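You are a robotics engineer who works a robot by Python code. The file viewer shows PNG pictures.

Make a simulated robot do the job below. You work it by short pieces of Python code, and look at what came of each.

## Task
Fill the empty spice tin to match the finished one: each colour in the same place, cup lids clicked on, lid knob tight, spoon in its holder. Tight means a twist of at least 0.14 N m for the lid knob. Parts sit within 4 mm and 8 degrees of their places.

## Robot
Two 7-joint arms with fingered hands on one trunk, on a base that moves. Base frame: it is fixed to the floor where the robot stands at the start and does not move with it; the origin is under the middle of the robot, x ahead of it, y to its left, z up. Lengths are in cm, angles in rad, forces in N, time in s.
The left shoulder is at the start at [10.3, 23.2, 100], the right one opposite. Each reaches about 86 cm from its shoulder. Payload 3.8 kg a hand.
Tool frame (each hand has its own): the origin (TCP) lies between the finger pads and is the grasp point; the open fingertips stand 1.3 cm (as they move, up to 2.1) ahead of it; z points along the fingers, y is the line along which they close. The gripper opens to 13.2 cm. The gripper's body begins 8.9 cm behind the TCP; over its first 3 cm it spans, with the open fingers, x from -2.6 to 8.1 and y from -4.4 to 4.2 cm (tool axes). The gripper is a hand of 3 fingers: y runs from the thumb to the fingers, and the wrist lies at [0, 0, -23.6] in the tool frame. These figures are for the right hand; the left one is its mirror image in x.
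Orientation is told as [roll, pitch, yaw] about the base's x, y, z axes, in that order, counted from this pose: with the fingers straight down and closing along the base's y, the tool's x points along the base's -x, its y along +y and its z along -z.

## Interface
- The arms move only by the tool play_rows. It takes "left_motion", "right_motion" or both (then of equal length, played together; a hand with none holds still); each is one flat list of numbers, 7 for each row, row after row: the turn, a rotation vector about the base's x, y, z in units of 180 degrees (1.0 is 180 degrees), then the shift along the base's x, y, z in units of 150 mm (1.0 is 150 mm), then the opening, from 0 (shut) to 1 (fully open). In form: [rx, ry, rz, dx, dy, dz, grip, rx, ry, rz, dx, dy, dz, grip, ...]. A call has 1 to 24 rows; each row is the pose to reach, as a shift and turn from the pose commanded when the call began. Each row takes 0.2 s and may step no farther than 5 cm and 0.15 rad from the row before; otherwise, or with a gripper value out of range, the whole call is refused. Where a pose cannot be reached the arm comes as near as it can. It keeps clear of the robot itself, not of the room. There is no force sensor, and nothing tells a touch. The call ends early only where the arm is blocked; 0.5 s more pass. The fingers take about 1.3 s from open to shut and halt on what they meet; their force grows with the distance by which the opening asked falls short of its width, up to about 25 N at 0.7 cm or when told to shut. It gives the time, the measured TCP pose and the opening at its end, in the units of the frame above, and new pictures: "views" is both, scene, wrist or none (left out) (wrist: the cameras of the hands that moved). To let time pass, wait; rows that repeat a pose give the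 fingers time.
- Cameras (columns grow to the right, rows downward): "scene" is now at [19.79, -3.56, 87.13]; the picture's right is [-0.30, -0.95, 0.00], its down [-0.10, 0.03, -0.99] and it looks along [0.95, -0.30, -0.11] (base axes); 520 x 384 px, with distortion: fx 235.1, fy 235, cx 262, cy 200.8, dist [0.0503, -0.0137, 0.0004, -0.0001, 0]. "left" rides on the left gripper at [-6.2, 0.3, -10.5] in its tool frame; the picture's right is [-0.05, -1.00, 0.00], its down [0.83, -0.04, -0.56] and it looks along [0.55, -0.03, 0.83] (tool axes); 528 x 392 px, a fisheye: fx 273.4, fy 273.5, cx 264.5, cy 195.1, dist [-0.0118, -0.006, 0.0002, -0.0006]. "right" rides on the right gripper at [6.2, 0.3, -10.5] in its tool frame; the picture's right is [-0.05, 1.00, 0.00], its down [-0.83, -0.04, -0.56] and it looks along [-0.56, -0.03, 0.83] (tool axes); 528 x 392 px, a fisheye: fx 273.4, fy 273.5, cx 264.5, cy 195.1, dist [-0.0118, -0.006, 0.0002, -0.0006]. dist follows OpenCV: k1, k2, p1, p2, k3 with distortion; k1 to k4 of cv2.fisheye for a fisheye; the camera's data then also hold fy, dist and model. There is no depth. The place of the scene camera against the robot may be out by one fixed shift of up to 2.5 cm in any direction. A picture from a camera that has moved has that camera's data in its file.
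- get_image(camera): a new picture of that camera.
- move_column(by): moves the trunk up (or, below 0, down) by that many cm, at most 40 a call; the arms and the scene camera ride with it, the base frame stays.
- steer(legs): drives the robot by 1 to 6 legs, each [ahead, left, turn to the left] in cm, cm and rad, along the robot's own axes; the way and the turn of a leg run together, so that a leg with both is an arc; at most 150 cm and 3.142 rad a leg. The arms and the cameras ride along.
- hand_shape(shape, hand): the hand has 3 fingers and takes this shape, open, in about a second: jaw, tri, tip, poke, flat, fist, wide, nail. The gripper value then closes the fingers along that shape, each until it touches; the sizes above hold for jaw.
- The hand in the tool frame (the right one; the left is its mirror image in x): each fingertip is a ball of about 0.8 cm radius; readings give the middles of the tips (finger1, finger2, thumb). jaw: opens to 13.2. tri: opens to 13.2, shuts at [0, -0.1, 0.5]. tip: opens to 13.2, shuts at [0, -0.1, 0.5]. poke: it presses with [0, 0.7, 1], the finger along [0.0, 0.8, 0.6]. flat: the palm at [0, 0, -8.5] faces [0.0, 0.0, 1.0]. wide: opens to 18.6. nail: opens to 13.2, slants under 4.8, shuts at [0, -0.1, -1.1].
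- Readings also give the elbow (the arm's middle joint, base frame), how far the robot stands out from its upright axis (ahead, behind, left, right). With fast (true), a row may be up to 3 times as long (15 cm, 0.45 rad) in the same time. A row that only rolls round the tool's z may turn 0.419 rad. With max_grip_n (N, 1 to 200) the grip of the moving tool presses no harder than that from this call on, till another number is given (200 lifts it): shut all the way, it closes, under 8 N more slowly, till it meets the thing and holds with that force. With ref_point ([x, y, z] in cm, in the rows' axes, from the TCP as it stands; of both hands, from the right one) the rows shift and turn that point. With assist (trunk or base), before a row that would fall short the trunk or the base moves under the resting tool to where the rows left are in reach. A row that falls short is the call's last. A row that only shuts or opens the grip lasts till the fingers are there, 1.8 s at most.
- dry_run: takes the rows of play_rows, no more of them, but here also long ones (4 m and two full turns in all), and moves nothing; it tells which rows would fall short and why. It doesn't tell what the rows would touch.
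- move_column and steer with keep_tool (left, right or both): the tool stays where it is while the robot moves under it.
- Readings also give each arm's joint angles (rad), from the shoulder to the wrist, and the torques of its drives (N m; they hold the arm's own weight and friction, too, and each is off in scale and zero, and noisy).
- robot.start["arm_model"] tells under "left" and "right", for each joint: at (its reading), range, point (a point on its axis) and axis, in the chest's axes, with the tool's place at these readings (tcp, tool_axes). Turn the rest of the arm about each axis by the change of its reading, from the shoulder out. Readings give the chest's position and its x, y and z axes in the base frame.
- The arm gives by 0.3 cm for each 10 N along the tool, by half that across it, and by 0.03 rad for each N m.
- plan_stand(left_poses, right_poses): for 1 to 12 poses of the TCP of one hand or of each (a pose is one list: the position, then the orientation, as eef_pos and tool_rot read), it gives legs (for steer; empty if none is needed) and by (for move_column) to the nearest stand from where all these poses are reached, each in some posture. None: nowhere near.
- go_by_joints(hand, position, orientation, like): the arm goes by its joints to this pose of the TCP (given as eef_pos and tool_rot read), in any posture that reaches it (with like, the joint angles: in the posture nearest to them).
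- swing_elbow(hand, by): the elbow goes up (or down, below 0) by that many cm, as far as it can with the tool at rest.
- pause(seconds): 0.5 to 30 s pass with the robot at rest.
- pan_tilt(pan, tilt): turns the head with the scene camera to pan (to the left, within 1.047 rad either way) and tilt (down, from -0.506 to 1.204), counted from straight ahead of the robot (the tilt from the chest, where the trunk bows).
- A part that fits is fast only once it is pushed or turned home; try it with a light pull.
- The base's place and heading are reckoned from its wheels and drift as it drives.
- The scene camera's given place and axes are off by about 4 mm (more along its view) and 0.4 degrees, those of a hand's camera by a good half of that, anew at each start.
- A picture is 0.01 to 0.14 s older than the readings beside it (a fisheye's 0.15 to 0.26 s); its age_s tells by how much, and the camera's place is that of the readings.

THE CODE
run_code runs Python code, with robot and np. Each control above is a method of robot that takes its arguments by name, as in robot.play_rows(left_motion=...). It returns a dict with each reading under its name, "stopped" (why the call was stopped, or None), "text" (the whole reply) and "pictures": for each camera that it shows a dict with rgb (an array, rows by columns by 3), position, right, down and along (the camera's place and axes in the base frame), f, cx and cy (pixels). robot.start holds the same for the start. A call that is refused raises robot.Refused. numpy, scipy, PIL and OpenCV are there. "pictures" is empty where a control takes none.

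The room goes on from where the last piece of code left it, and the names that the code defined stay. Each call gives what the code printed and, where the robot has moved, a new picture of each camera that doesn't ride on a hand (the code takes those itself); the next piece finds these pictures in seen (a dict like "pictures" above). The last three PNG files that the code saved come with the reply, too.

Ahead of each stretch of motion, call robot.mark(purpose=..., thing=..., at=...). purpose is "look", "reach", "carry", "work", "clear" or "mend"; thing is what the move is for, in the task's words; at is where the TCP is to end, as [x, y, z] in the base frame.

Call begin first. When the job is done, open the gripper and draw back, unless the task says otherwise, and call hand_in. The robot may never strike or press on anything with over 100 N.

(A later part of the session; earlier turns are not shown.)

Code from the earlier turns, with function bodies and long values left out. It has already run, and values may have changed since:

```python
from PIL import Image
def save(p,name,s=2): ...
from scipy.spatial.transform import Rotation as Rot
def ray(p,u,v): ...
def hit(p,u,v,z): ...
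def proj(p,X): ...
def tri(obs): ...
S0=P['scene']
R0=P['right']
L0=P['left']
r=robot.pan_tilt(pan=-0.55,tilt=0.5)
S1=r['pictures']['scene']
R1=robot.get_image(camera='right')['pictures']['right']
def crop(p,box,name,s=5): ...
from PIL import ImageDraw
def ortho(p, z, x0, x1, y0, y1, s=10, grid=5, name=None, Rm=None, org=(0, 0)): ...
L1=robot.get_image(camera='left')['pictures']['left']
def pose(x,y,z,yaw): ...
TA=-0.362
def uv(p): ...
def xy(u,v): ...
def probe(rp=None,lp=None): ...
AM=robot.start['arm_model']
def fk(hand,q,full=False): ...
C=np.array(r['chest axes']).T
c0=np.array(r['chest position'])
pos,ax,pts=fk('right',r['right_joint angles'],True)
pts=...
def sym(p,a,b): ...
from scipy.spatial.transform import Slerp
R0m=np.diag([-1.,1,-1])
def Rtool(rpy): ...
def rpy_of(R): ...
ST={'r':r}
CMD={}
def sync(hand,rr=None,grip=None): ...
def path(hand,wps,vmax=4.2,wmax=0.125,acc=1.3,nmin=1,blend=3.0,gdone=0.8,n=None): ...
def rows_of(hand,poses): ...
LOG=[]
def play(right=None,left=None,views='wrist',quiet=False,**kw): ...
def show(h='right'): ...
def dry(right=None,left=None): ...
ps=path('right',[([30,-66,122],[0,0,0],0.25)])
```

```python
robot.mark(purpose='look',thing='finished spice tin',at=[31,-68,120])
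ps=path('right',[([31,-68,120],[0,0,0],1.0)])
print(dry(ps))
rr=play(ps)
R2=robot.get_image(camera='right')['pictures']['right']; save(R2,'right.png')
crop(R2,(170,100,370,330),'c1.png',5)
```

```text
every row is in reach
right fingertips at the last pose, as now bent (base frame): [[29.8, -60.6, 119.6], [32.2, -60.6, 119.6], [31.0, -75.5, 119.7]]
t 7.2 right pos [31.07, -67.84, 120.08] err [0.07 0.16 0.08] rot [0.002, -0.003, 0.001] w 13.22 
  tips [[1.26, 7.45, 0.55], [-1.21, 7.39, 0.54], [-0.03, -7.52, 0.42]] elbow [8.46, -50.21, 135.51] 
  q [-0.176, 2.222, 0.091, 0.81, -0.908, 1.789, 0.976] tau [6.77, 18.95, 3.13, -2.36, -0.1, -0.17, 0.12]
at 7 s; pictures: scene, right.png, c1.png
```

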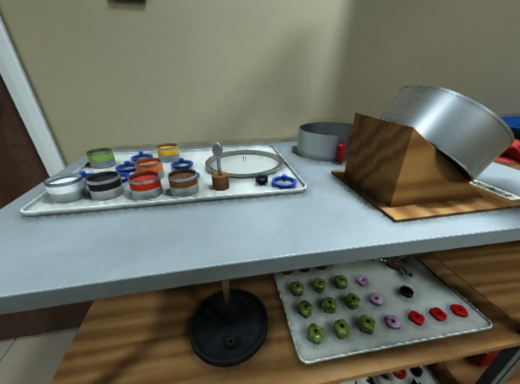

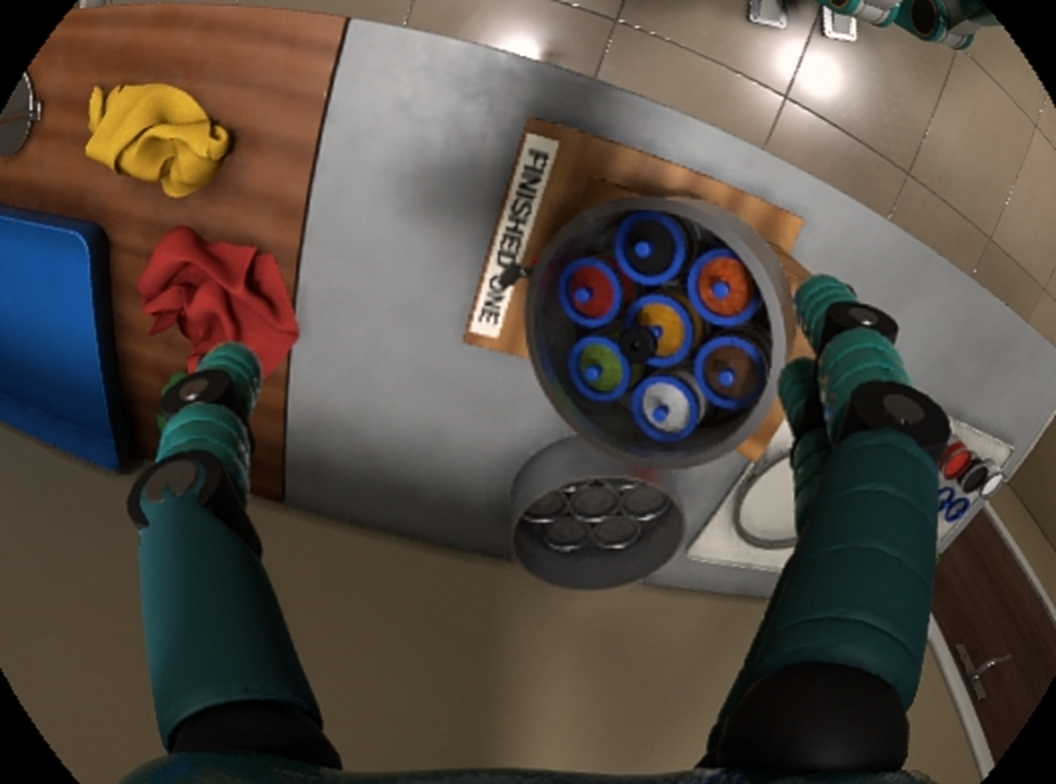

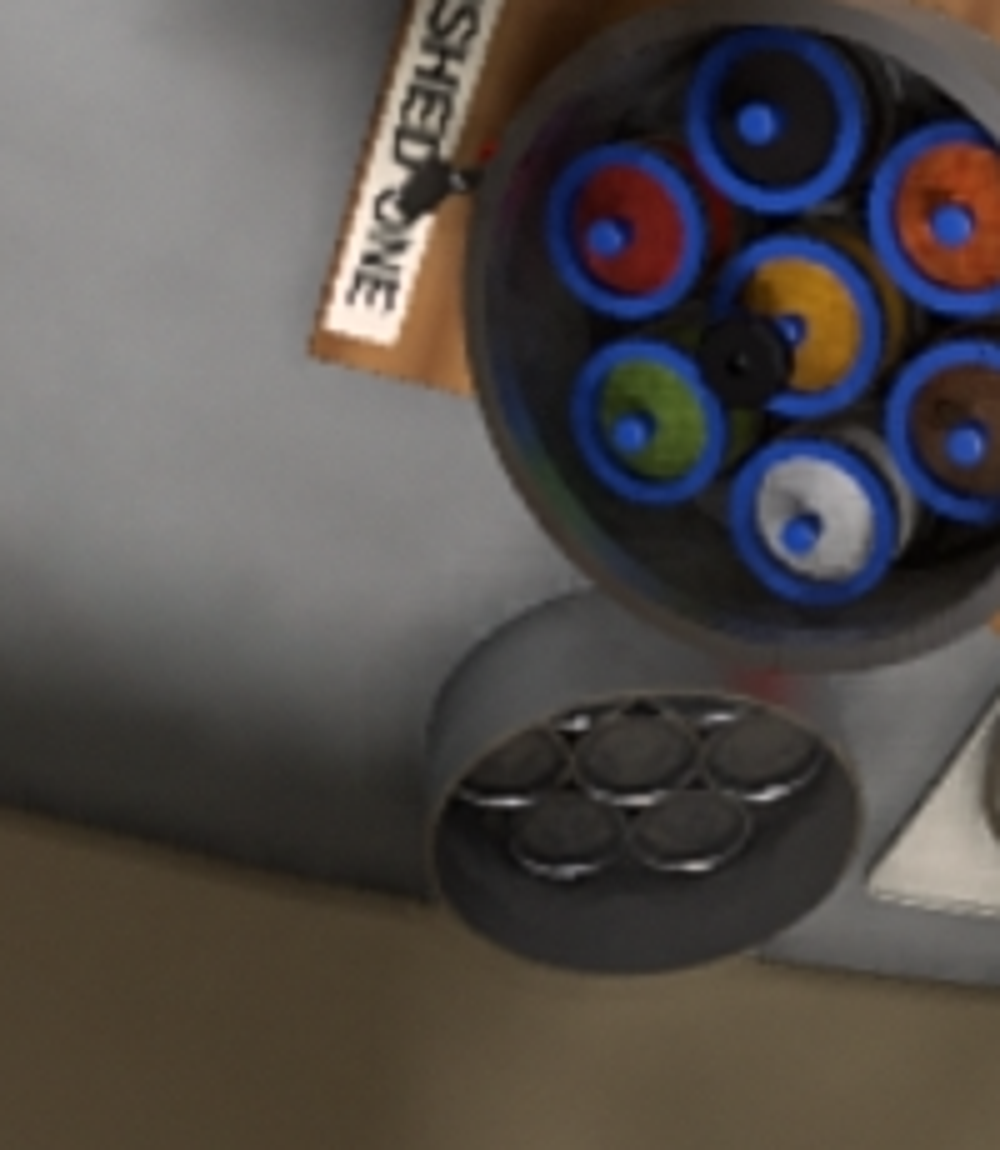

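```python
def snap(cam='right',n=4):
    ps=[robot.get_image(camera=cam)['pictures'][cam] for i in range(n)]
    p=dict(ps[-1]); p['rgb']=np.clip(np.mean([q['rgb'].astype(float) for q in ps],0)+0.5,0,255).astype(np.uint8)
    p['diff']=float(np.abs(ps[0]['rgb'].astype(float)-ps[-1]['rgb']).mean())
    return p
def crop(p,box,name,s=5,gam=1.0,ticks=10,pts=None):
    a=p['rgb']
    if gam!=1: a=(255*(a/255.)**gam).astype(np.uint8)
    im=Image.fromarray(a).crop(box); im=im.resize((im.width*s,im.height*s),Image.BICUBIC)
    d=ImageDraw.Draw(im)
    if ticks:
        for u in range(-(-box[0]//ticks)*ticks,box[2],ticks):
            x=(u-box[0]+.5)*s; d.line([(x,0),(x,6)],fill='yellow'); d.text((x+2,6),str(u),fill='yellow')
        for v in range(-(-box[1]//ticks)*ticks,box[3],ticks):
            y=(v-box[1]+.5)*s; d.line([(0,y),(6,y)],fill='yellow'); d.text((8,y-4),str(v),fill='yellow')
    for q,col in (pts or []):
        for u,v in np.atleast_2d(q):
            x=(u-box[0]+.5)*s; y=(v-box[1]+.5)*s; d.ellipse([x-1,y-1,x+1,y+1],fill=col)
    if name: im.save(name)
    return im
R2=snap(); print(R2['diff'])
crop(R2,(235,85,405,300),'c1.png',6,0.7)
crop(R1,(85,85,205,265),'c2.png',7,0.7)
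crop(R0,(35,120,195,315),'c3.png',6,0.7)
```

```text
2.869334286745001
at 7 s; pictures: c1.png, c2.png, c3.png
```

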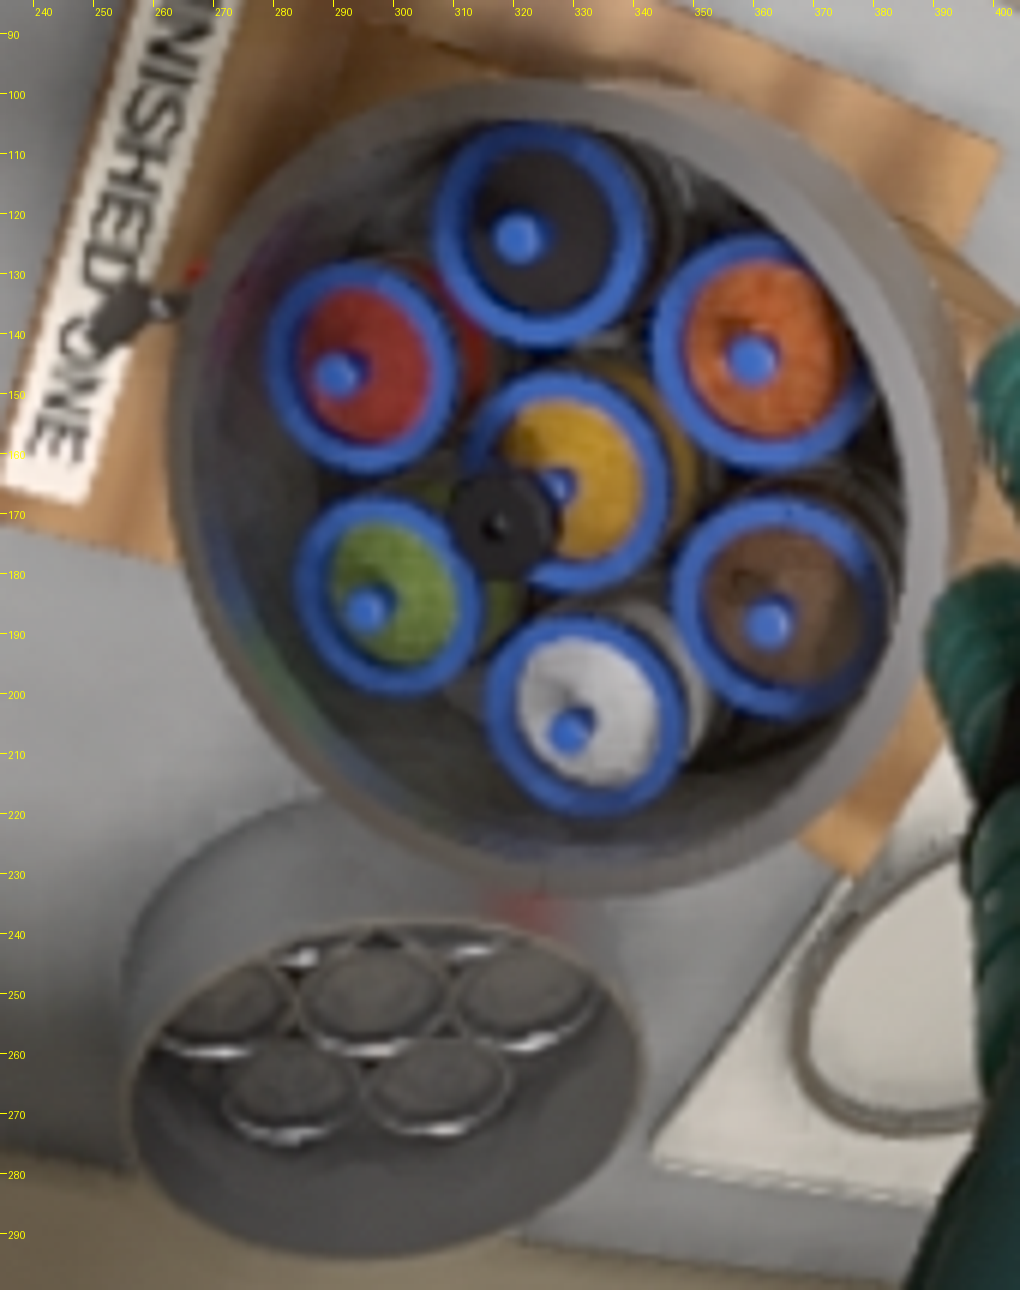

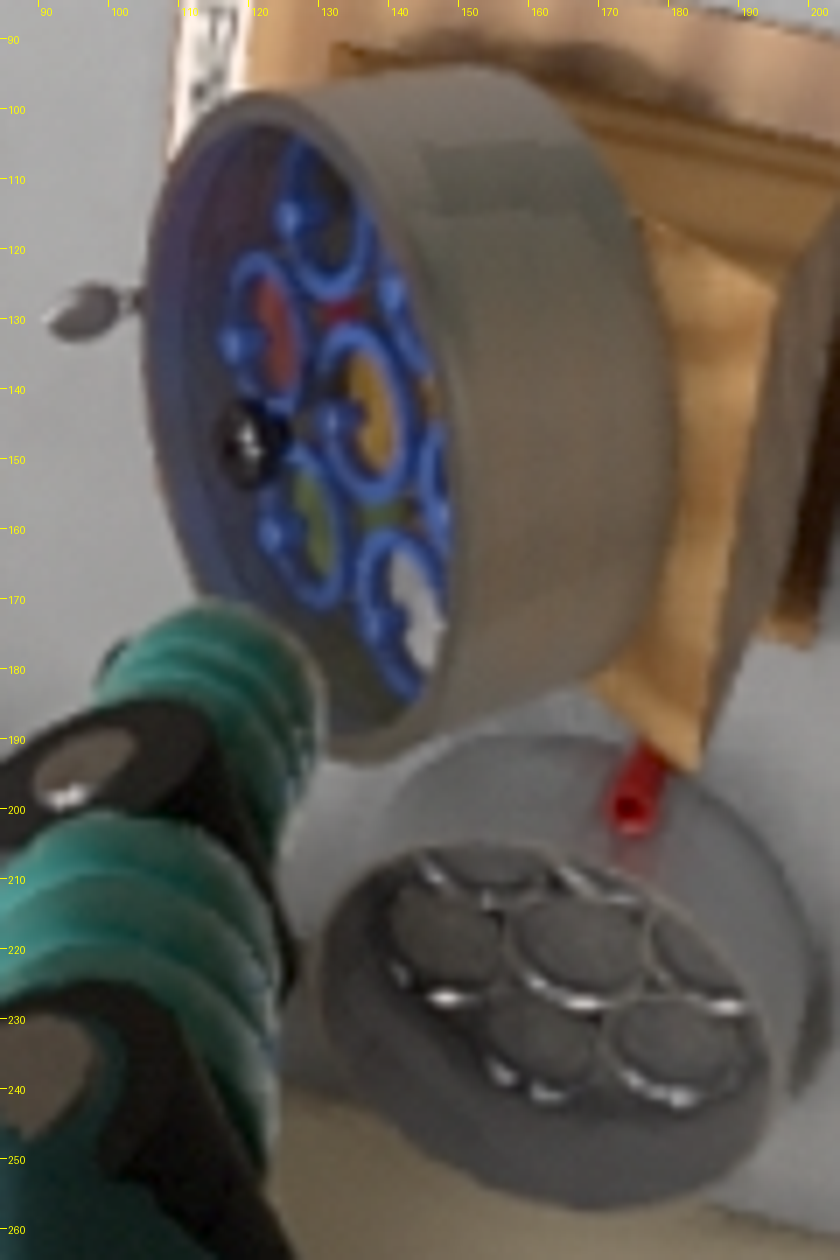

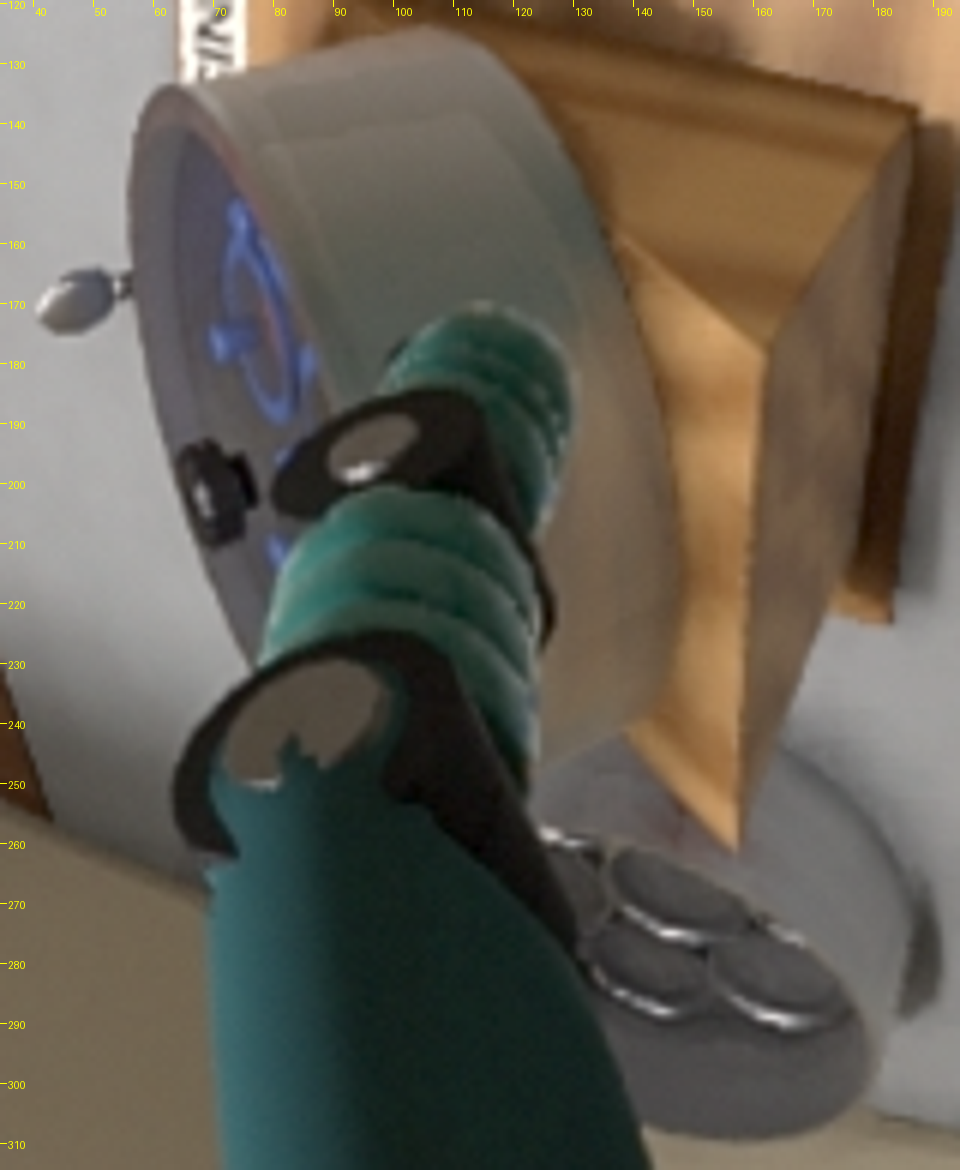

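```python
F={}
for nm,a,b in [('black',(320.3,124),(125.7,115.5)),('red',(290.3,147),(117.7,133.7)),('yellow',(326.5,165.5),(131.7,145)),('orange',(359.5,144),(140.3,126.7)),('brown',(362.5,188.5),(147,158)),('white',(329,206.5),(138,174)),('green',(295,186.3),(123.2,160.8)),('knob',(317,172),(119.8,147.5)),('bowl',(255,137.3),(96.5,129)),('tip',(248.5,144.5),(91.3,131))]:
    X,e=tri([(R2,*a),(R1,*b)]); F[nm]=X; print(nm,X,e)
ring=np.array([F[k] for k in['red','black','orange','brown','white','green']]); cF=ring.mean(0)
nF=np.linalg.svd(ring-cF)[2][2]; nF*=np.sign(nF[2]); ex=F['red']-F['brown']; ex-=nF*(ex@nF); ex/=np.linalg.norm(ex); ey=np.cross(nF,ex)
MF=np.stack([ex,ey,nF],1); print(cF,nF)
for k,X in F.items(): l=MF.T@(X-cF); print(k,l,np.hypot(l[0],l[1]).round(2),np.degrees(np.arctan2(l[1],l[0])).round(1))
for p in (R0,R1,R2): print('view dir in tin frame',MF.T@(p['position']-F['bowl'])/np.linalg.norm(p['position']-F['bowl']))
crop(R2,(235,115,285,160),'c1.png',16,0.7,5)
crop(R1,(82,113,118,145),'c2.png',20,0.8,5)
crop(R0,(32,155,68,185),'c3.png',20,0.8,5)
```

```text
black [ 37.76 -60.13  93.27] [array([ 0.1, -0.6]), array([-0. ,  0.4])]
red [ 42.06 -64.42  91.54] [array([ 0.1, -0.6]), array([-0.1,  0.4])]
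yellow [ 43.74 -59.32  95.18] [array([-0.,  0.]), array([-0., -0.])]
orange [ 39.45 -55.2   97.12] [array([ 0. , -0.1]), array([-0.,  0.])]
brown [ 45.52 -54.53  98.93] [array([ 0.1, -0.7]), array([-0.1,  0.5])]
white [ 49.91 -58.81  96.96] [array([ 0.1, -0.6]), array([-0.1,  0.5])]
green [ 48.11 -63.84  93.41] [array([ 0.1, -0.9]), array([-0.1,  0.6])]
knob [ 43.33 -61.13  97.35] [array([ 0.2, -1.4]), array([-0.1,  1. ])]
bowl [ 40.   -69.78  91.85] [array([ 0.1, -0.8]), array([-0.1,  0.6])]
tip [ 40.22 -70.68  93.1 ] [array([ 0.4, -3.2]), array([-0.2,  2.1])]
[ 43.8  -59.49  95.21] [-0.19 -0.54  0.82]
black [ 3.25 -5.49 -0.08] 6.38 -59.4
red [ 6.38 -0.02  0.01] 6.38 -0.1
yellow [-0.1  -0.11 -0.1 ] 0.15 -132.2
orange [-3.24 -5.52  0.06] 6.4 -120.4
brown [-6.44 -0.02  0.03] 6.44 -179.9
white [-3.18  5.54 -0.1 ] 6.39 119.9
green [3.23 5.51 0.08] 6.38 59.6
knob [0.16 0.1  2.73] 0.18 32.7
bowl [10.9  -0.19  3.57] 10.9 -1.0
tip [10.81  0.32  5.04] 10.82 1.7
view dir in tin frame [-0.85 -0.5   0.16]
view dir in tin frame [-0.84 -0.4   0.36]
view dir in tin frame [-0.48 -0.36  0.8 ]
at 7 s; pictures: c1.png, c2.png, c3.png
```

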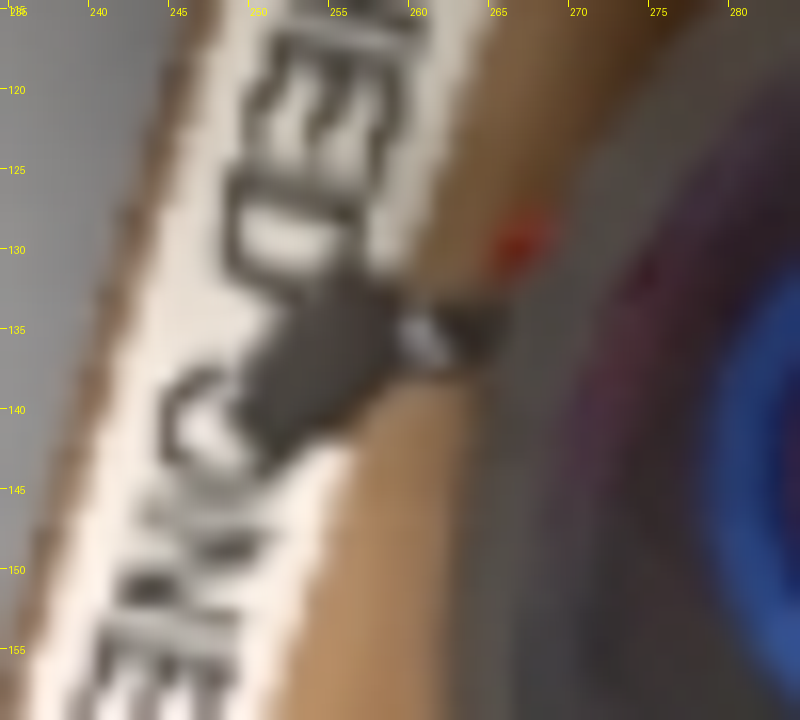

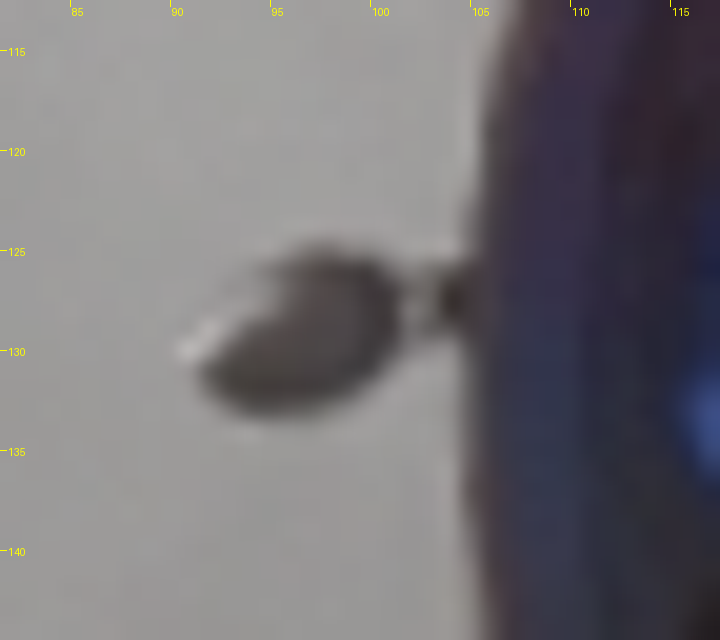

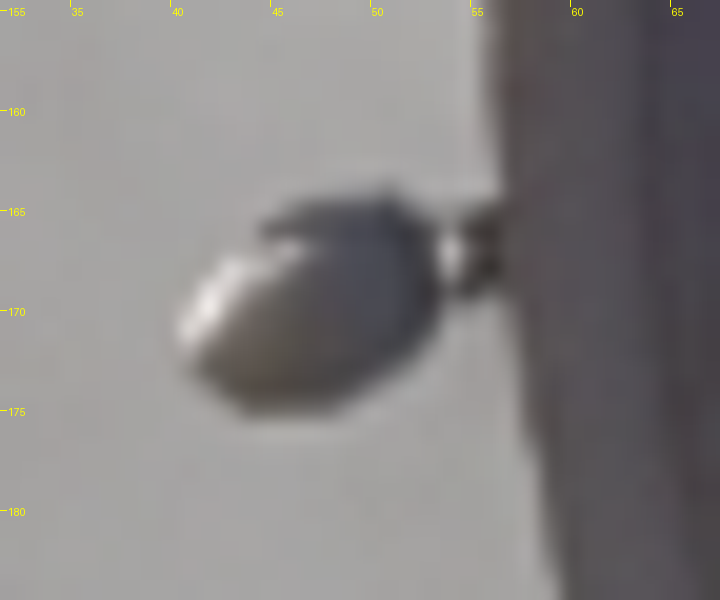

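```python
from scipy.optimize import least_squares
def circ(c,r,n=90,R=None):
    t=np.linspace(0,2*np.pi,n,endpoint=False); L=np.stack([r*np.cos(t),r*np.sin(t),0*t],1)
    return np.array(c)+(L if R is None else L@R.T)
def fitcirc(obs,x0,fix={}):
    idx=[i for i in range(4) if i not in fix]; x0=np.array(x0,float)
    for i,v in fix.items(): x0[i]=v
    def res(v):
        x=x0.copy(); x[idx]=v; o=[]
        for p,pts in obs:
            q=proj(p,circ(x[:3],x[3],720)); 
            for a in pts:
                d=np.linalg.norm(q-a,axis=1); i=d.argmin(); t=q[(i+1)%720]-q[i-1]; t/=np.linalg.norm(t); e=np.array(a)-q[i]
                o.append(t[0]*e[1]-t[1]*e[0])
        return np.array(o)
    s=least_squares(res,x0[idx],diff_step=1e-4); x0[idx]=s.x; return x0,np.round(s.fun,1)
tin,e=fitcirc([(R2,[(256,270),(297,237.5),(342,263),(297,294),(263,252),(325,241.5),(330,283),(270,290)]),(R1,[(130,221),(152,204.5),(178,213),(194.5,240),(172,257),(145,247)])],[72,-62,90,10]); print(tin,e,uv(tin))
print('centre ring',tri([(R2,296.5,250.5),(R1,167,219.5)]),tri([(R2,306.5,264.5),(R1,181.3,234)]),tri([(R2,283,266),(R1,161,232.5)]))
H=hit(R1,174.7,199.7,87.5); print(H,np.degrees(np.arctan2(*(H-tin[:3])[1::-1])),np.linalg.norm((H-tin[:3])[:2]))
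crop(R1,(210,150,400,290),'c1.png',6,1.0)
crop(S1,(10,130,210,215),'c2.png',6,1.0)
crop(S0,(105,140,440,210),'c3.png',4,1.0)
```

```text
[ 72.7  -62.12  89.91   9.89] [-0.1  0.1  0.3  0.4  0.6 -0.6  0.7  1.4 -0.5  0.4 -0.  -0.5 -0.8 -1.8] [ 44.79 -32.35]
centre ring (array([ 72.76, -62.2 ,  83.75]), [array([ 0.1, -0.5]), array([-0.1,  0.4])]) (array([ 79.08, -59.34,  83.08]), [array([ 0. , -0.2]), array([-0.1,  0.2])]) (array([ 77.56, -65.54,  84.26]), [array([ 0.2, -0.8]), array([-0.2,  0.7])])
[ 63.14 -56.11  87.5 ] 147.84915149506386 11.294089774145336
at 7 s; pictures: c1.png, c2.png, c3.png
```

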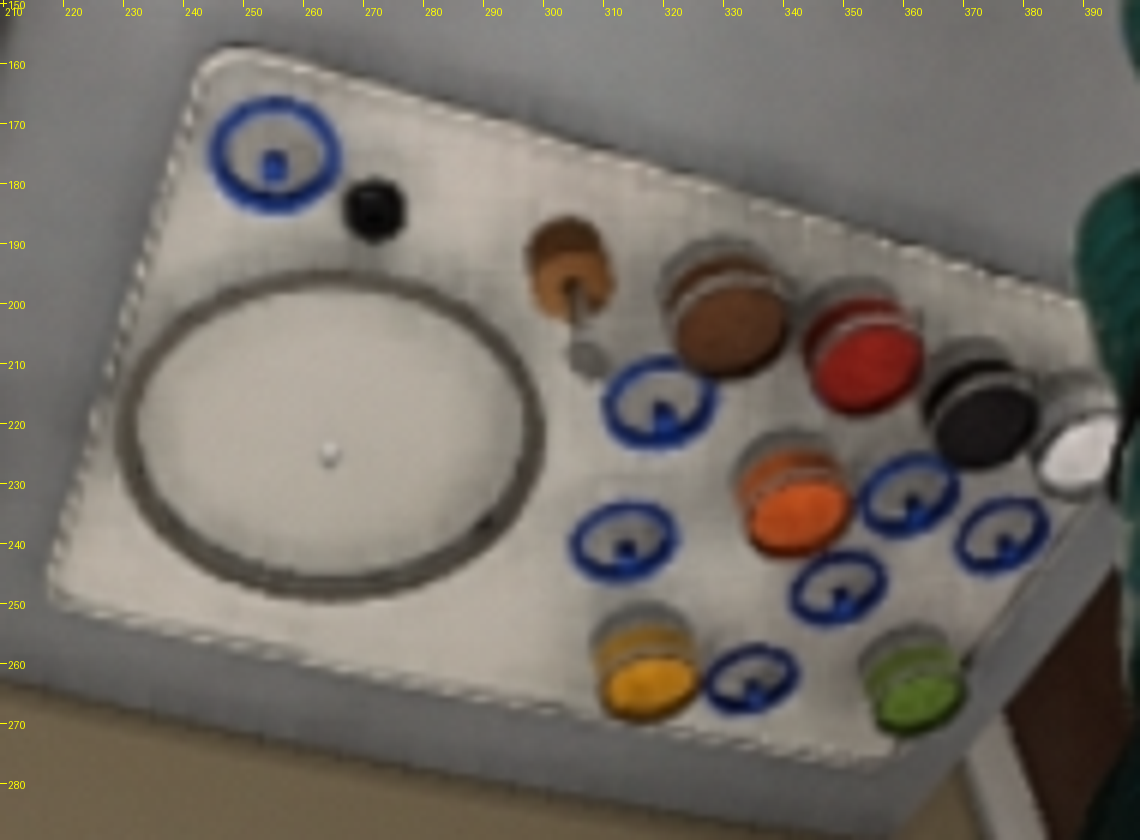

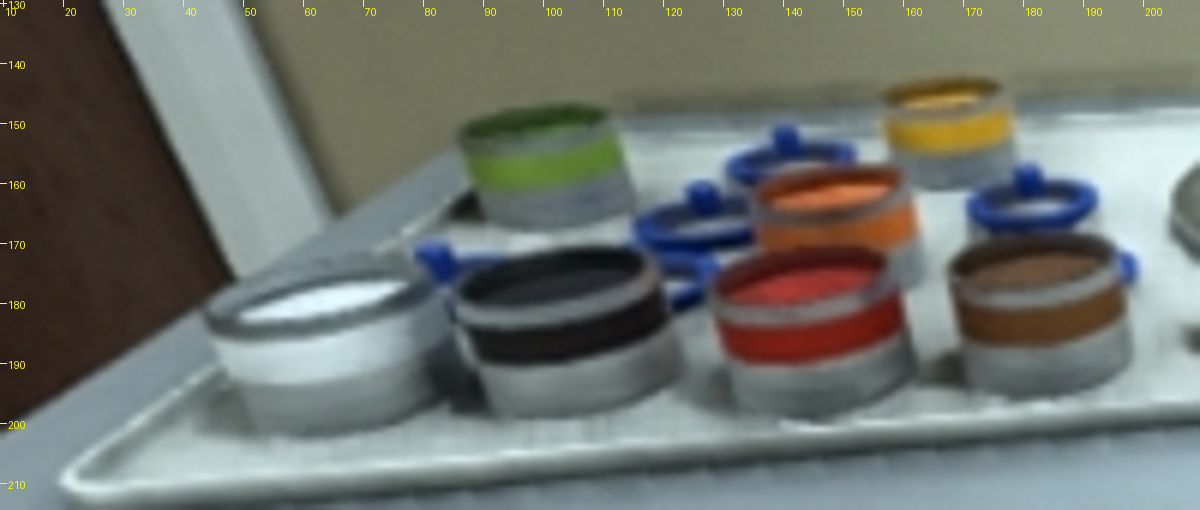

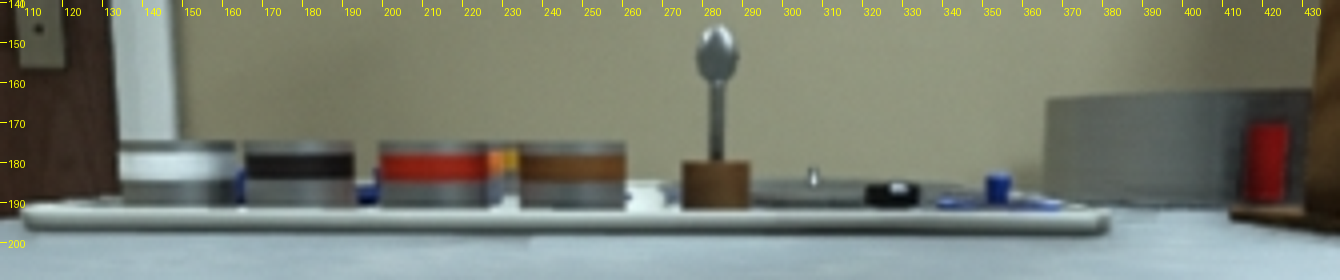

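```python
ZT=82.5; ZC=86.55
cups0={k:hit(R1,*v,ZC) for k,v in {'brown':(331.3,204),'red':(353.7,210),'black':(373.7,219.5),'white':(390,225),'orange':(342.7,234.5),'yellow':(317.7,263),'green':(362,265.7)}.items()}
lids0=[hit(R1,*v,83.2) for v in [(255.3,175),(319.5,216.5),(313.3,239.7),(361,231.8),(376.5,238.7),(349,247.3),(334.7,262.5)]]
for k,v in cups0.items(): print(k,v,uv(v))
for v in lids0: print(v,uv(v))
def ik(hand,pos,R,q0,reg=0.002):
    rg=np.array(AM[hand]['range'])
    def res(q):
        p,A=fk(hand,q); return np.r_[p-pos,30*Rot.from_matrix(A@R.T).as_rotvec(),reg*10*(q-q0)]
    s=least_squares(res,np.clip(q0,rg[:,0]+.02,rg[:,1]-.02),bounds=(rg[:,0]+.01,rg[:,1]-.01)); return s.x,np.linalg.norm(s.fun[:6])
def Rz(a): return Rot.from_euler('z',a).as_matrix()
def chest_at(ub,vb,h):
    b=xy(ub,vb); Rb=Rz(h+TA); return Rb@C, np.r_[b,0]+Rb@(c0-[0.24,0.02,0])
def test(ub,vb,h,targets,q0=np.array([0.9,1.8,0.2,0.9,-0.5,1.7,1.0])):
    Cc,cc=chest_at(ub,vb,np.radians(h))
    for nm,p,yaw in targets:
        q,e=ik('right',Cc.T@(np.array(p)-cc),Cc.T@Rtool([0,0,yaw]),q0)
        pts=(Cc@fk('right',q,True)[2].T).T+cc
        print('%-8s e %.2f'%(nm,e),q,'elbow',pts[3],'sh',uv(pts[1]),pts[1][2].round(1))
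ang0=np.radians(145)
slots0={k:np.r_[tin[:2]+6.4*np.array([np.cos(ang0+np.radians(a)),np.sin(ang0+np.radians(a))]),88] for k,a in dict(red=0,green=60,white=120,brown=180,orange=240,black=300).items()}
T=[(k,v,-0.9) for k,v in slots0.items()]+[('over',slots0['brown']+[0,0,9],-0.9),('greencup',cups0['green']+[0,0,1.5],0.2),('greenup',cups0['green']+[0,0,7],0.2),('yellow',cups0['yellow']+[0,0,1.5],0),('farlid',lids0[6]+[0,0,1],0),('nearlid',lids0[0]+[0,0,1],-0.4),('white',cups0['white']+[0,0,1.5],0.3)]
for ub,vb,h in [(-25,3,60),(-25,1,70)]:
    print(ub,vb,h); test(ub,vb,h,T)
```

```text
brown [ 67.35 -15.24  86.55] [23.19  9.6 ]
red [69.78 -8.66 86.55] [23.12 16.61]
black [73.66 -1.94 86.55] [24.37 24.27]
white [76.27  3.99 86.55] [24.72 30.75]
orange [ 78.58 -10.72  86.55] [32.08 17.8 ]
yellow [ 90.26 -17.3   86.55] [45.34 15.78]
green [93.53 -1.86 86.55] [42.93 31.38]
[ 59.55 -34.8   83.2 ] [ 22.81 -11.45]
[ 74.05 -17.45  83.2 ] [30.24  9.9 ]
[ 83.08 -18.75  83.2 ] [39.14 11.89]
[81.13 -3.65 83.2 ] [31.96 25.32]
[84.73  2.44 83.2 ] [33.17 32.29]
[87.58 -6.64 83.2 ] [39.05 24.81]
[ 94.47 -10.62  83.2 ] [46.91 23.52]
-25 3 60
red      e 0.00 [-0.01  2.21 -1.48  1.57  0.17  0.63  1.5 ] elbow [ 55.83 -42.27 133.95] sh [-3.54 -8.58] 117.5
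green    e 7.51 [-0.12  1.45  0.05  0.04 -1.34  1.61  1.56] elbow [ 56.62 -47.32 113.46] sh [-3.66 -8.77] 117.5
white    e 2.75 [-0.05  1.47  0.01  0.04 -1.37  1.52  1.59] elbow [ 57.55 -46.58 113.86] sh [-3.58 -8.65] 117.5
brown    e 0.00 [-0.46  1.73 -0.52  0.66 -0.47  1.16  1.84] elbow [ 55.82 -48.02 121.09] sh [-4.01 -9.27] 117.8
orange   e 0.00 [-0.17  1.97 -1.02  1.06 -0.22  0.93  1.88] elbow [ 57.66 -44.67 127.22] sh [-3.71 -8.86] 117.6
black    e 0.00 [-0.07  2.16 -1.25  1.46 -0.06  0.69  1.79] elbow [ 56.81 -42.27 132.68] sh [-3.6  -8.69] 117.5
over     e 1.51 [ 0.21  1.63 -0.04  0.04 -1.56  1.65  1.69] elbow [ 60.25 -44.15 119.11] sh [-3.33 -8.19] 117.4
greencup e 0.00 [ 1.25  0.94 -0.84  0.76 -1.84  1.56  2.08] elbow [ 69.13 -19.12 112.83] sh [-2.83 -6.52] 118.5
greenup  e 0.00 [ 1.32  0.98 -0.82  0.8  -1.83  1.66  2.1 ] elbow [ 69.51 -19.57 115.31] sh [-2.83 -6.45] 118.6
yellow   e 0.00 [ 0.8   1.32 -0.58  1.25 -1.72  1.54  2.3 ] elbow [ 66.13 -34.92 112.93] sh [-2.92 -7.14] 117.8
farlid   e 0.00 [ 1.07  1.06 -0.77  0.83 -1.82  1.49  2.18] elbow [ 68.54 -25.2  110.96] sh [-2.84 -6.75] 118.2
nearlid  e 0.00 [-0.36  2.44 -0.84  2.38  0.05 -0.05  1.47] elbow [ 58.27 -34.26 137.73] sh [-3.91 -9.14] 117.7
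white    e 0.00 [ 0.99  0.99 -0.69  1.62 -1.89  1.72  2.65] elbow [ 67.82 -24.47 108.11] sh [-2.86 -6.85] 118.1
-25 1 70
red      e 11.58 [-0.37  1.39  0.06  0.04 -1.11  1.67  1.61] elbow [ 59.45 -45.5  112.61] sh [-2.13 -7.32] 117.7
green    e 7.86 [-0.53  1.36  0.06  0.04 -0.96  1.6   1.52] elbow [ 57.15 -47.47 112.82] sh [-2.26 -7.55] 117.9
white    e 3.14 [-0.48  1.39  0.04  0.04 -0.99  1.52  1.56] elbow [ 58.2  -46.7  113.21] sh [-2.22 -7.48] 117.8
brown    e 1.88 [-0.29  1.44  0.01  0.04 -1.13  1.5   1.66] elbow [ 60.95 -44.23 113.48] sh [-2.07 -7.19] 117.6
orange   e 5.12 [-0.11  1.46  0.03  0.04 -1.34  1.57  1.74] elbow [ 63.   -41.99 113.65] sh [-1.93 -6.86] 117.5
black    e 10.07 [-0.14  1.44  0.05  0.04 -1.33  1.65  1.73] elbow [ 62.56 -42.41 113.18] sh [-1.95 -6.92] 117.5
over     e 2.06 [-0.49  1.57  0.02  0.04 -0.96  1.65  1.67] elbow [ 60.87 -44.66 118.02] sh [-2.23 -7.49] 117.8
greencup e 0.00 [ 1.03  1.17 -0.7   0.97 -1.79  1.56  2.19] elbow [ 71.03 -21.54 112.52] sh [-1.48 -4.81] 118.1
greenup  e 0.00 [ 1.1   1.22 -0.68  1.   -1.78  1.67  2.2 ] elbow [ 71.36 -21.8  114.91] sh [-1.49 -4.71] 118.2
yellow   e 0.00 [ 0.47  1.57 -0.47  1.36 -1.53  1.38  2.35] elbow [ 67.42 -35.84 117.06] sh [-1.59 -5.76] 117.5
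farlid   e 0.00 [ 0.81  1.28 -0.63  1.01 -1.72  1.45  2.27] elbow [ 70.03 -27.42 111.73] sh [-1.5  -5.15] 117.8
nearlid  e 0.00 [-0.    2.35 -1.34  2.44 -0.05 -0.1   1.47] elbow [ 59.71 -34.71 137.76] sh [-1.85 -6.67] 117.5
white    e 0.00 [ 0.81  1.17 -0.57  1.73 -1.83  1.67  2.72] elbow [ 69.92 -25.14 109.37] sh [-1.5  -5.13] 117.8
at 7 s; pictures: none, as the robot has not moved
```

```python
robot.mark(purpose='reach',thing='cup lid for the yellow cup',at=[83,-18.8,84.5])
rr=robot.hand_shape(shape='tri',hand='right'); ST['r']=rr; CMD['right']['g']=1.0; show()
ps=path('right',[([35.5,-50.6,114],[0,0,-0.72],0.2)])
print(dry(ps))
rr=play(ps)
R3=snap(); save(R3,'right.png')
```

```text
t 8.2 right pos [31.07, -67.83, 120.08] err [0.07 0.17 0.08] rot [0.001, -0.001, 0.001] w 13.22 
  tips [[1.26, 7.45, 0.55], [-1.21, 7.39, 0.54], [-0.03, -7.52, 0.42]] elbow [8.46, -50.21, 135.51] 
  q [-0.173, 2.222, 0.089, 0.812, -0.909, 1.789, 0.977] tau [6.71, 18.05, 3.54, -2.53, 0.0, -0.07, 0.07]
every row is in reach
right fingertips at the last pose, as now bent (base frame): [[39.5, -44.2, 113.6], [41.3, -45.8, 113.6], [30.5, -56.2, 113.7]]
t 10.4 right pos [35.5, -50.55, 114.13] err [0.   0.05 0.13] rot [0.006, 0.002, -0.72] w 2.94 
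  tips [[1.3, 2.09, 0.55], [-1.23, 2.01, 0.49], [-0.07, -2.63, 0.34]] elbow [5.15, -48.33, 138.66] 
  q [0.133, 2.309, -0.084, 1.585, -0.829, 1.47, 2.285] tau [6.38, 14.58, 5.32, -3.2, 0.0, -0.17, -0.02]
at 10 s; pictures: scene, right.png
```

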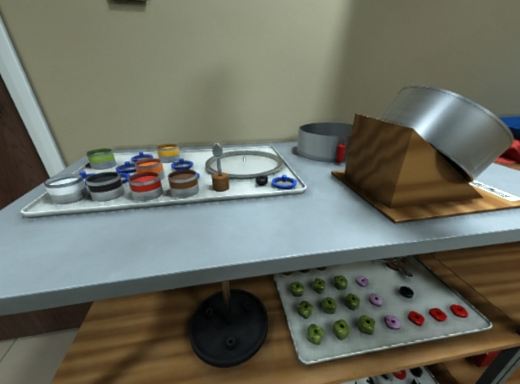

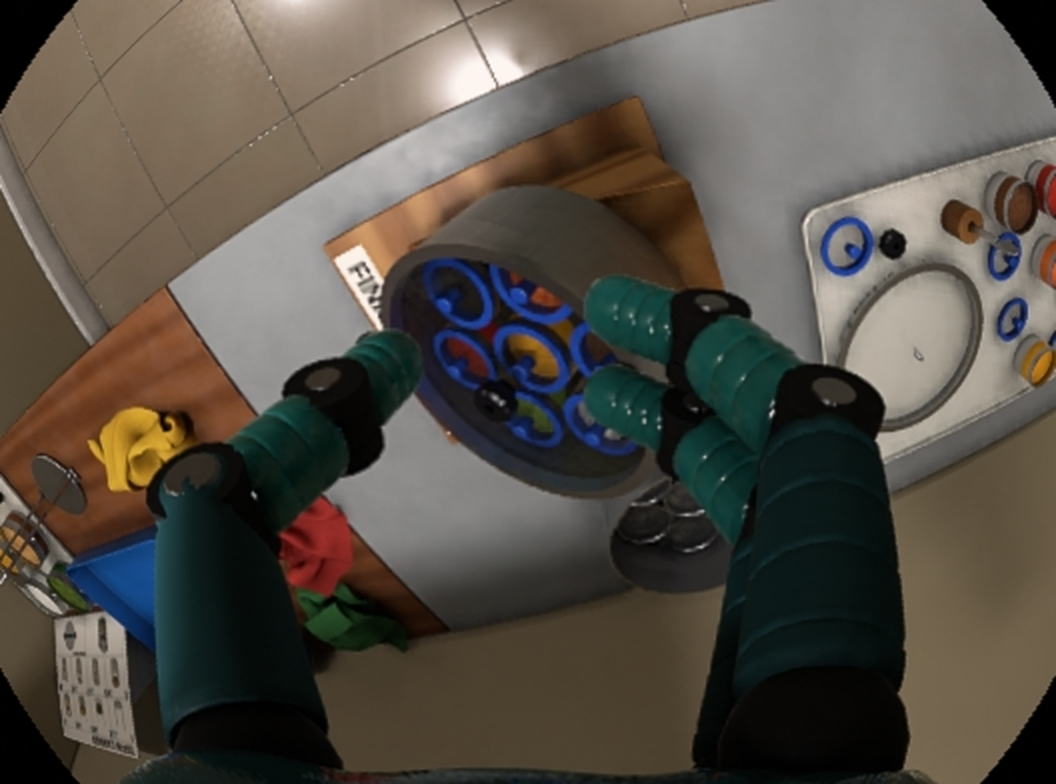

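```python
def toolcam(p,rr,hand='right'):
    R=Rtool(rr[hand+'_tool_rot']); o=np.array(rr[hand+'_eef_pos']); q=dict(p)
    q['position']=R.T@(p['position']-o)
    for k in('right','down','along'): q[k]=R.T@p[k]
    return q
T3=toolcam(R3,ST['r']); print(T3['position'],T3['right'],T3['down'],T3['along'])
def hitx(p,u,v,x):
    d=ray(p,u,v); return p['position']+d*(x-p['position'][0])/d[0]
for nm,(u,v),x in [('f dist',(711,303),2.1),('f mid',(829,389),2.2),('t dist',(322,378),0.9),('t mid',(190,471),1.0),('f2 dist',(688,405),-0.35)]:
    print(nm,hitx(T3,u/2,v/2,x))
tips=np.array(ST['r']['right_fingertips'])
pts=[]
for t in tips:
    d=t-T3['position']; d/=np.linalg.norm(d); a=np.cross(d,[0,1,0]); a/=np.linalg.norm(a); b=np.cross(d,a)
    pts.append((proj(T3,circ(t,0.8,40,np.stack([a,b,d],1))),'red'))
crop(R3,(120,120,460,300),'c1.png',3,0.7,20,pts)
```

```text
[  6.38   0.41 -10.57] [-0.05  1.   -0.  ] [-0.83 -0.04 -0.56] [-0.56 -0.03  0.83]
f dist [ 2.1   3.62 -1.49]
f mid [ 2.2   4.56 -4.64]
t dist [ 0.9  -4.14 -1.58]
t mid [ 1.   -5.81 -4.57]
f2 dist [-0.35  3.44 -1.34]
at 10 s; pictures: c1.png
```

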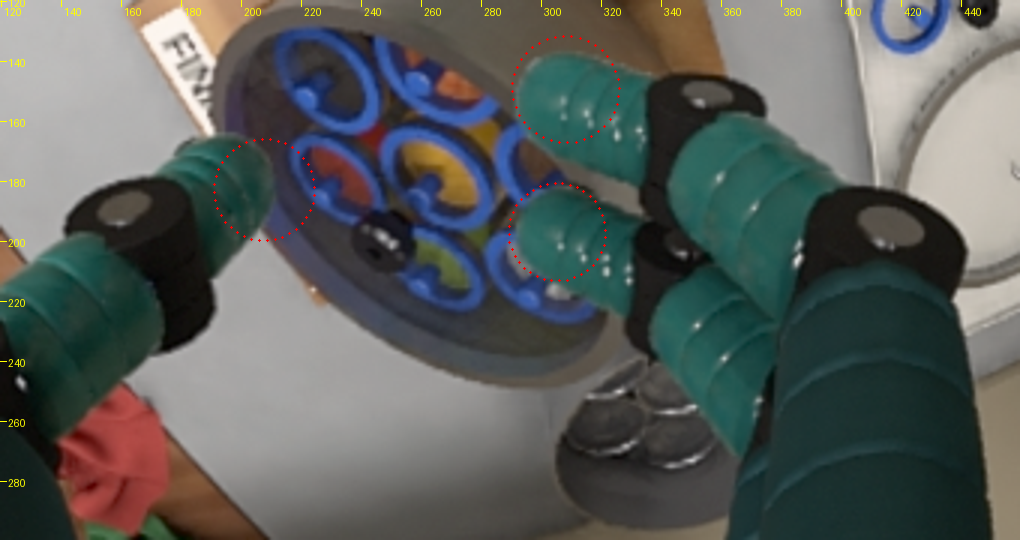

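```python
def snap(cam='right',n=4):
    rs=[robot.get_image(camera=cam) for i in range(n+1)][1:]
    ps=[q['pictures'][cam] for q in rs]
    p=dict(ps[-1]); p['rgb']=np.clip(np.mean([q['rgb'].astype(float) for q in ps],0)+0.5,0,255).astype(np.uint8)
    p['rr']={k:v for k,v in rs[-1].items() if k not in('pictures','text')}
    p['spread']=float(np.ptp(np.array([q['position'] for q in ps]),axis=0).max())
    return p
R3b=snap(); print(R3b['spread'],{k:v for k,v in R3b['rr'].items() if 'right' in k or 'time' in k})
rr=robot.steer(legs=[[17.25,-11.3,0.72]]); ST['r']=rr; print(rr['text'])
rr=robot.pan_tilt(pan=-1.04,tilt=0.4); ST['r']=rr; print(rr['text'])
R4=snap(); S4=snap('scene'); save(R4,'right.png'); save(S4,'scene.png')
```

```text
0.0 {}
time_s: 16.8
left_eef_pos: [48.76, 25.2, 125.7]
left_tool_rot: [0.002, 0.001, 0.619]
left_gripper_width: 13.2
left_shape: jaw
left_fingertips: [[-1.17, 7.41, 0.52], [1.21, 7.48, 0.48], [0.03, -7.49, 0.43]]
left_joint angles: [2.126, 0.74, -1.093, 1.3, -1.168, 2.005, -0.398]
left_joint torques: [14.43, 4.26, 4.46, -1.83, -0.01, 0.02, 0.01]
left_elbow: [24.77, 36.69, 135.69]
right_eef_pos: [74.97, -25.26, 114.08]
right_tool_rot: [0.005, 0.002, -0.102]
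right_gripper_width: 2.67
right_shape: tri
right_fingertips: [[1.3, 2.09, 0.55], [-1.23, 2.01, 0.49], [0.0, -2.28, 0.35]]
right_joint angles: [0.133, 2.307, -0.084, 1.583, -0.829, 1.468, 2.283]
right_joint torques: [6.91, 15.51, 5.3, -3.1, 0.04, -0.09, 0.08]
right_elbow: [49.34, -40.71, 139.03]
trunk travel left (down, up): [-47.5, 0.7]
robot x, y, heading: [16.81, -4.69, 0.621]
stands out: [52.3, 28.0, 36.4, 56.8]
chest position: [15.92, -5.37, 117.86]
chest axes: [[0.804, 0.5738, -0.1557], [-0.5809, 0.814, 0.0], [0.1267, 0.0904, 0.9878]]
head pan, tilt: [-0.552, 0.499]
stopped in leg 1: the robot was blocked (the scanner: something stands in the base's way); the commanded pose is now the measured one
time_s: 18.1
left_eef_pos: [48.76, 25.2, 125.7]
left_tool_rot: [0.002, 0.001, 0.619]
left_gripper_width: 13.2
left_shape: jaw
left_fingertips: [[-1.17, 7.41, 0.52], [1.21, 7.48, 0.48], [0.03, -7.49, 0.43]]
left_joint angles: [2.126, 0.74, -1.093, 1.3, -1.168, 2.005, -0.398]
left_joint torques: [14.44, 4.28, 4.52, -2.16, 0.0, 0.03, 0.01]
left_elbow: [24.77, 36.69, 135.69]
right_eef_pos: [74.97, -25.27, 114.08]
right_tool_rot: [0.005, 0.002, -0.102]
right_gripper_width: 2.67
right_shape: tri
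right_fingertips: [[1.3, 2.09, 0.55], [-1.23, 2.01, 0.49], [0.0, -2.28, 0.35]]
right_joint angles: [0.133, 2.307, -0.084, 1.585, -0.829, 1.468, 2.283]
right_joint torques: [7.03, 15.3, 5.29, -3.05, 0.02, -0.11, 0.06]
right_elbow: [49.34, -40.71, 139.03]
trunk travel left (down, up): [-47.5, 0.7]
robot x, y, heading: [16.81, -4.69, 0.621]
stands out: [52.3, 28.0, 36.4, 56.8]
chest position: [15.92, -5.37, 117.86]
chest axes: [[0.804, 0.5738, -0.1557], [-0.5809, 0.814, 0.0], [0.1267, 0.0904, 0.9878]]
head pan, tilt: [-0.901, 0.4]
cut short: leg 1
at 18 s; pictures: scene, right.png, scene.png
```

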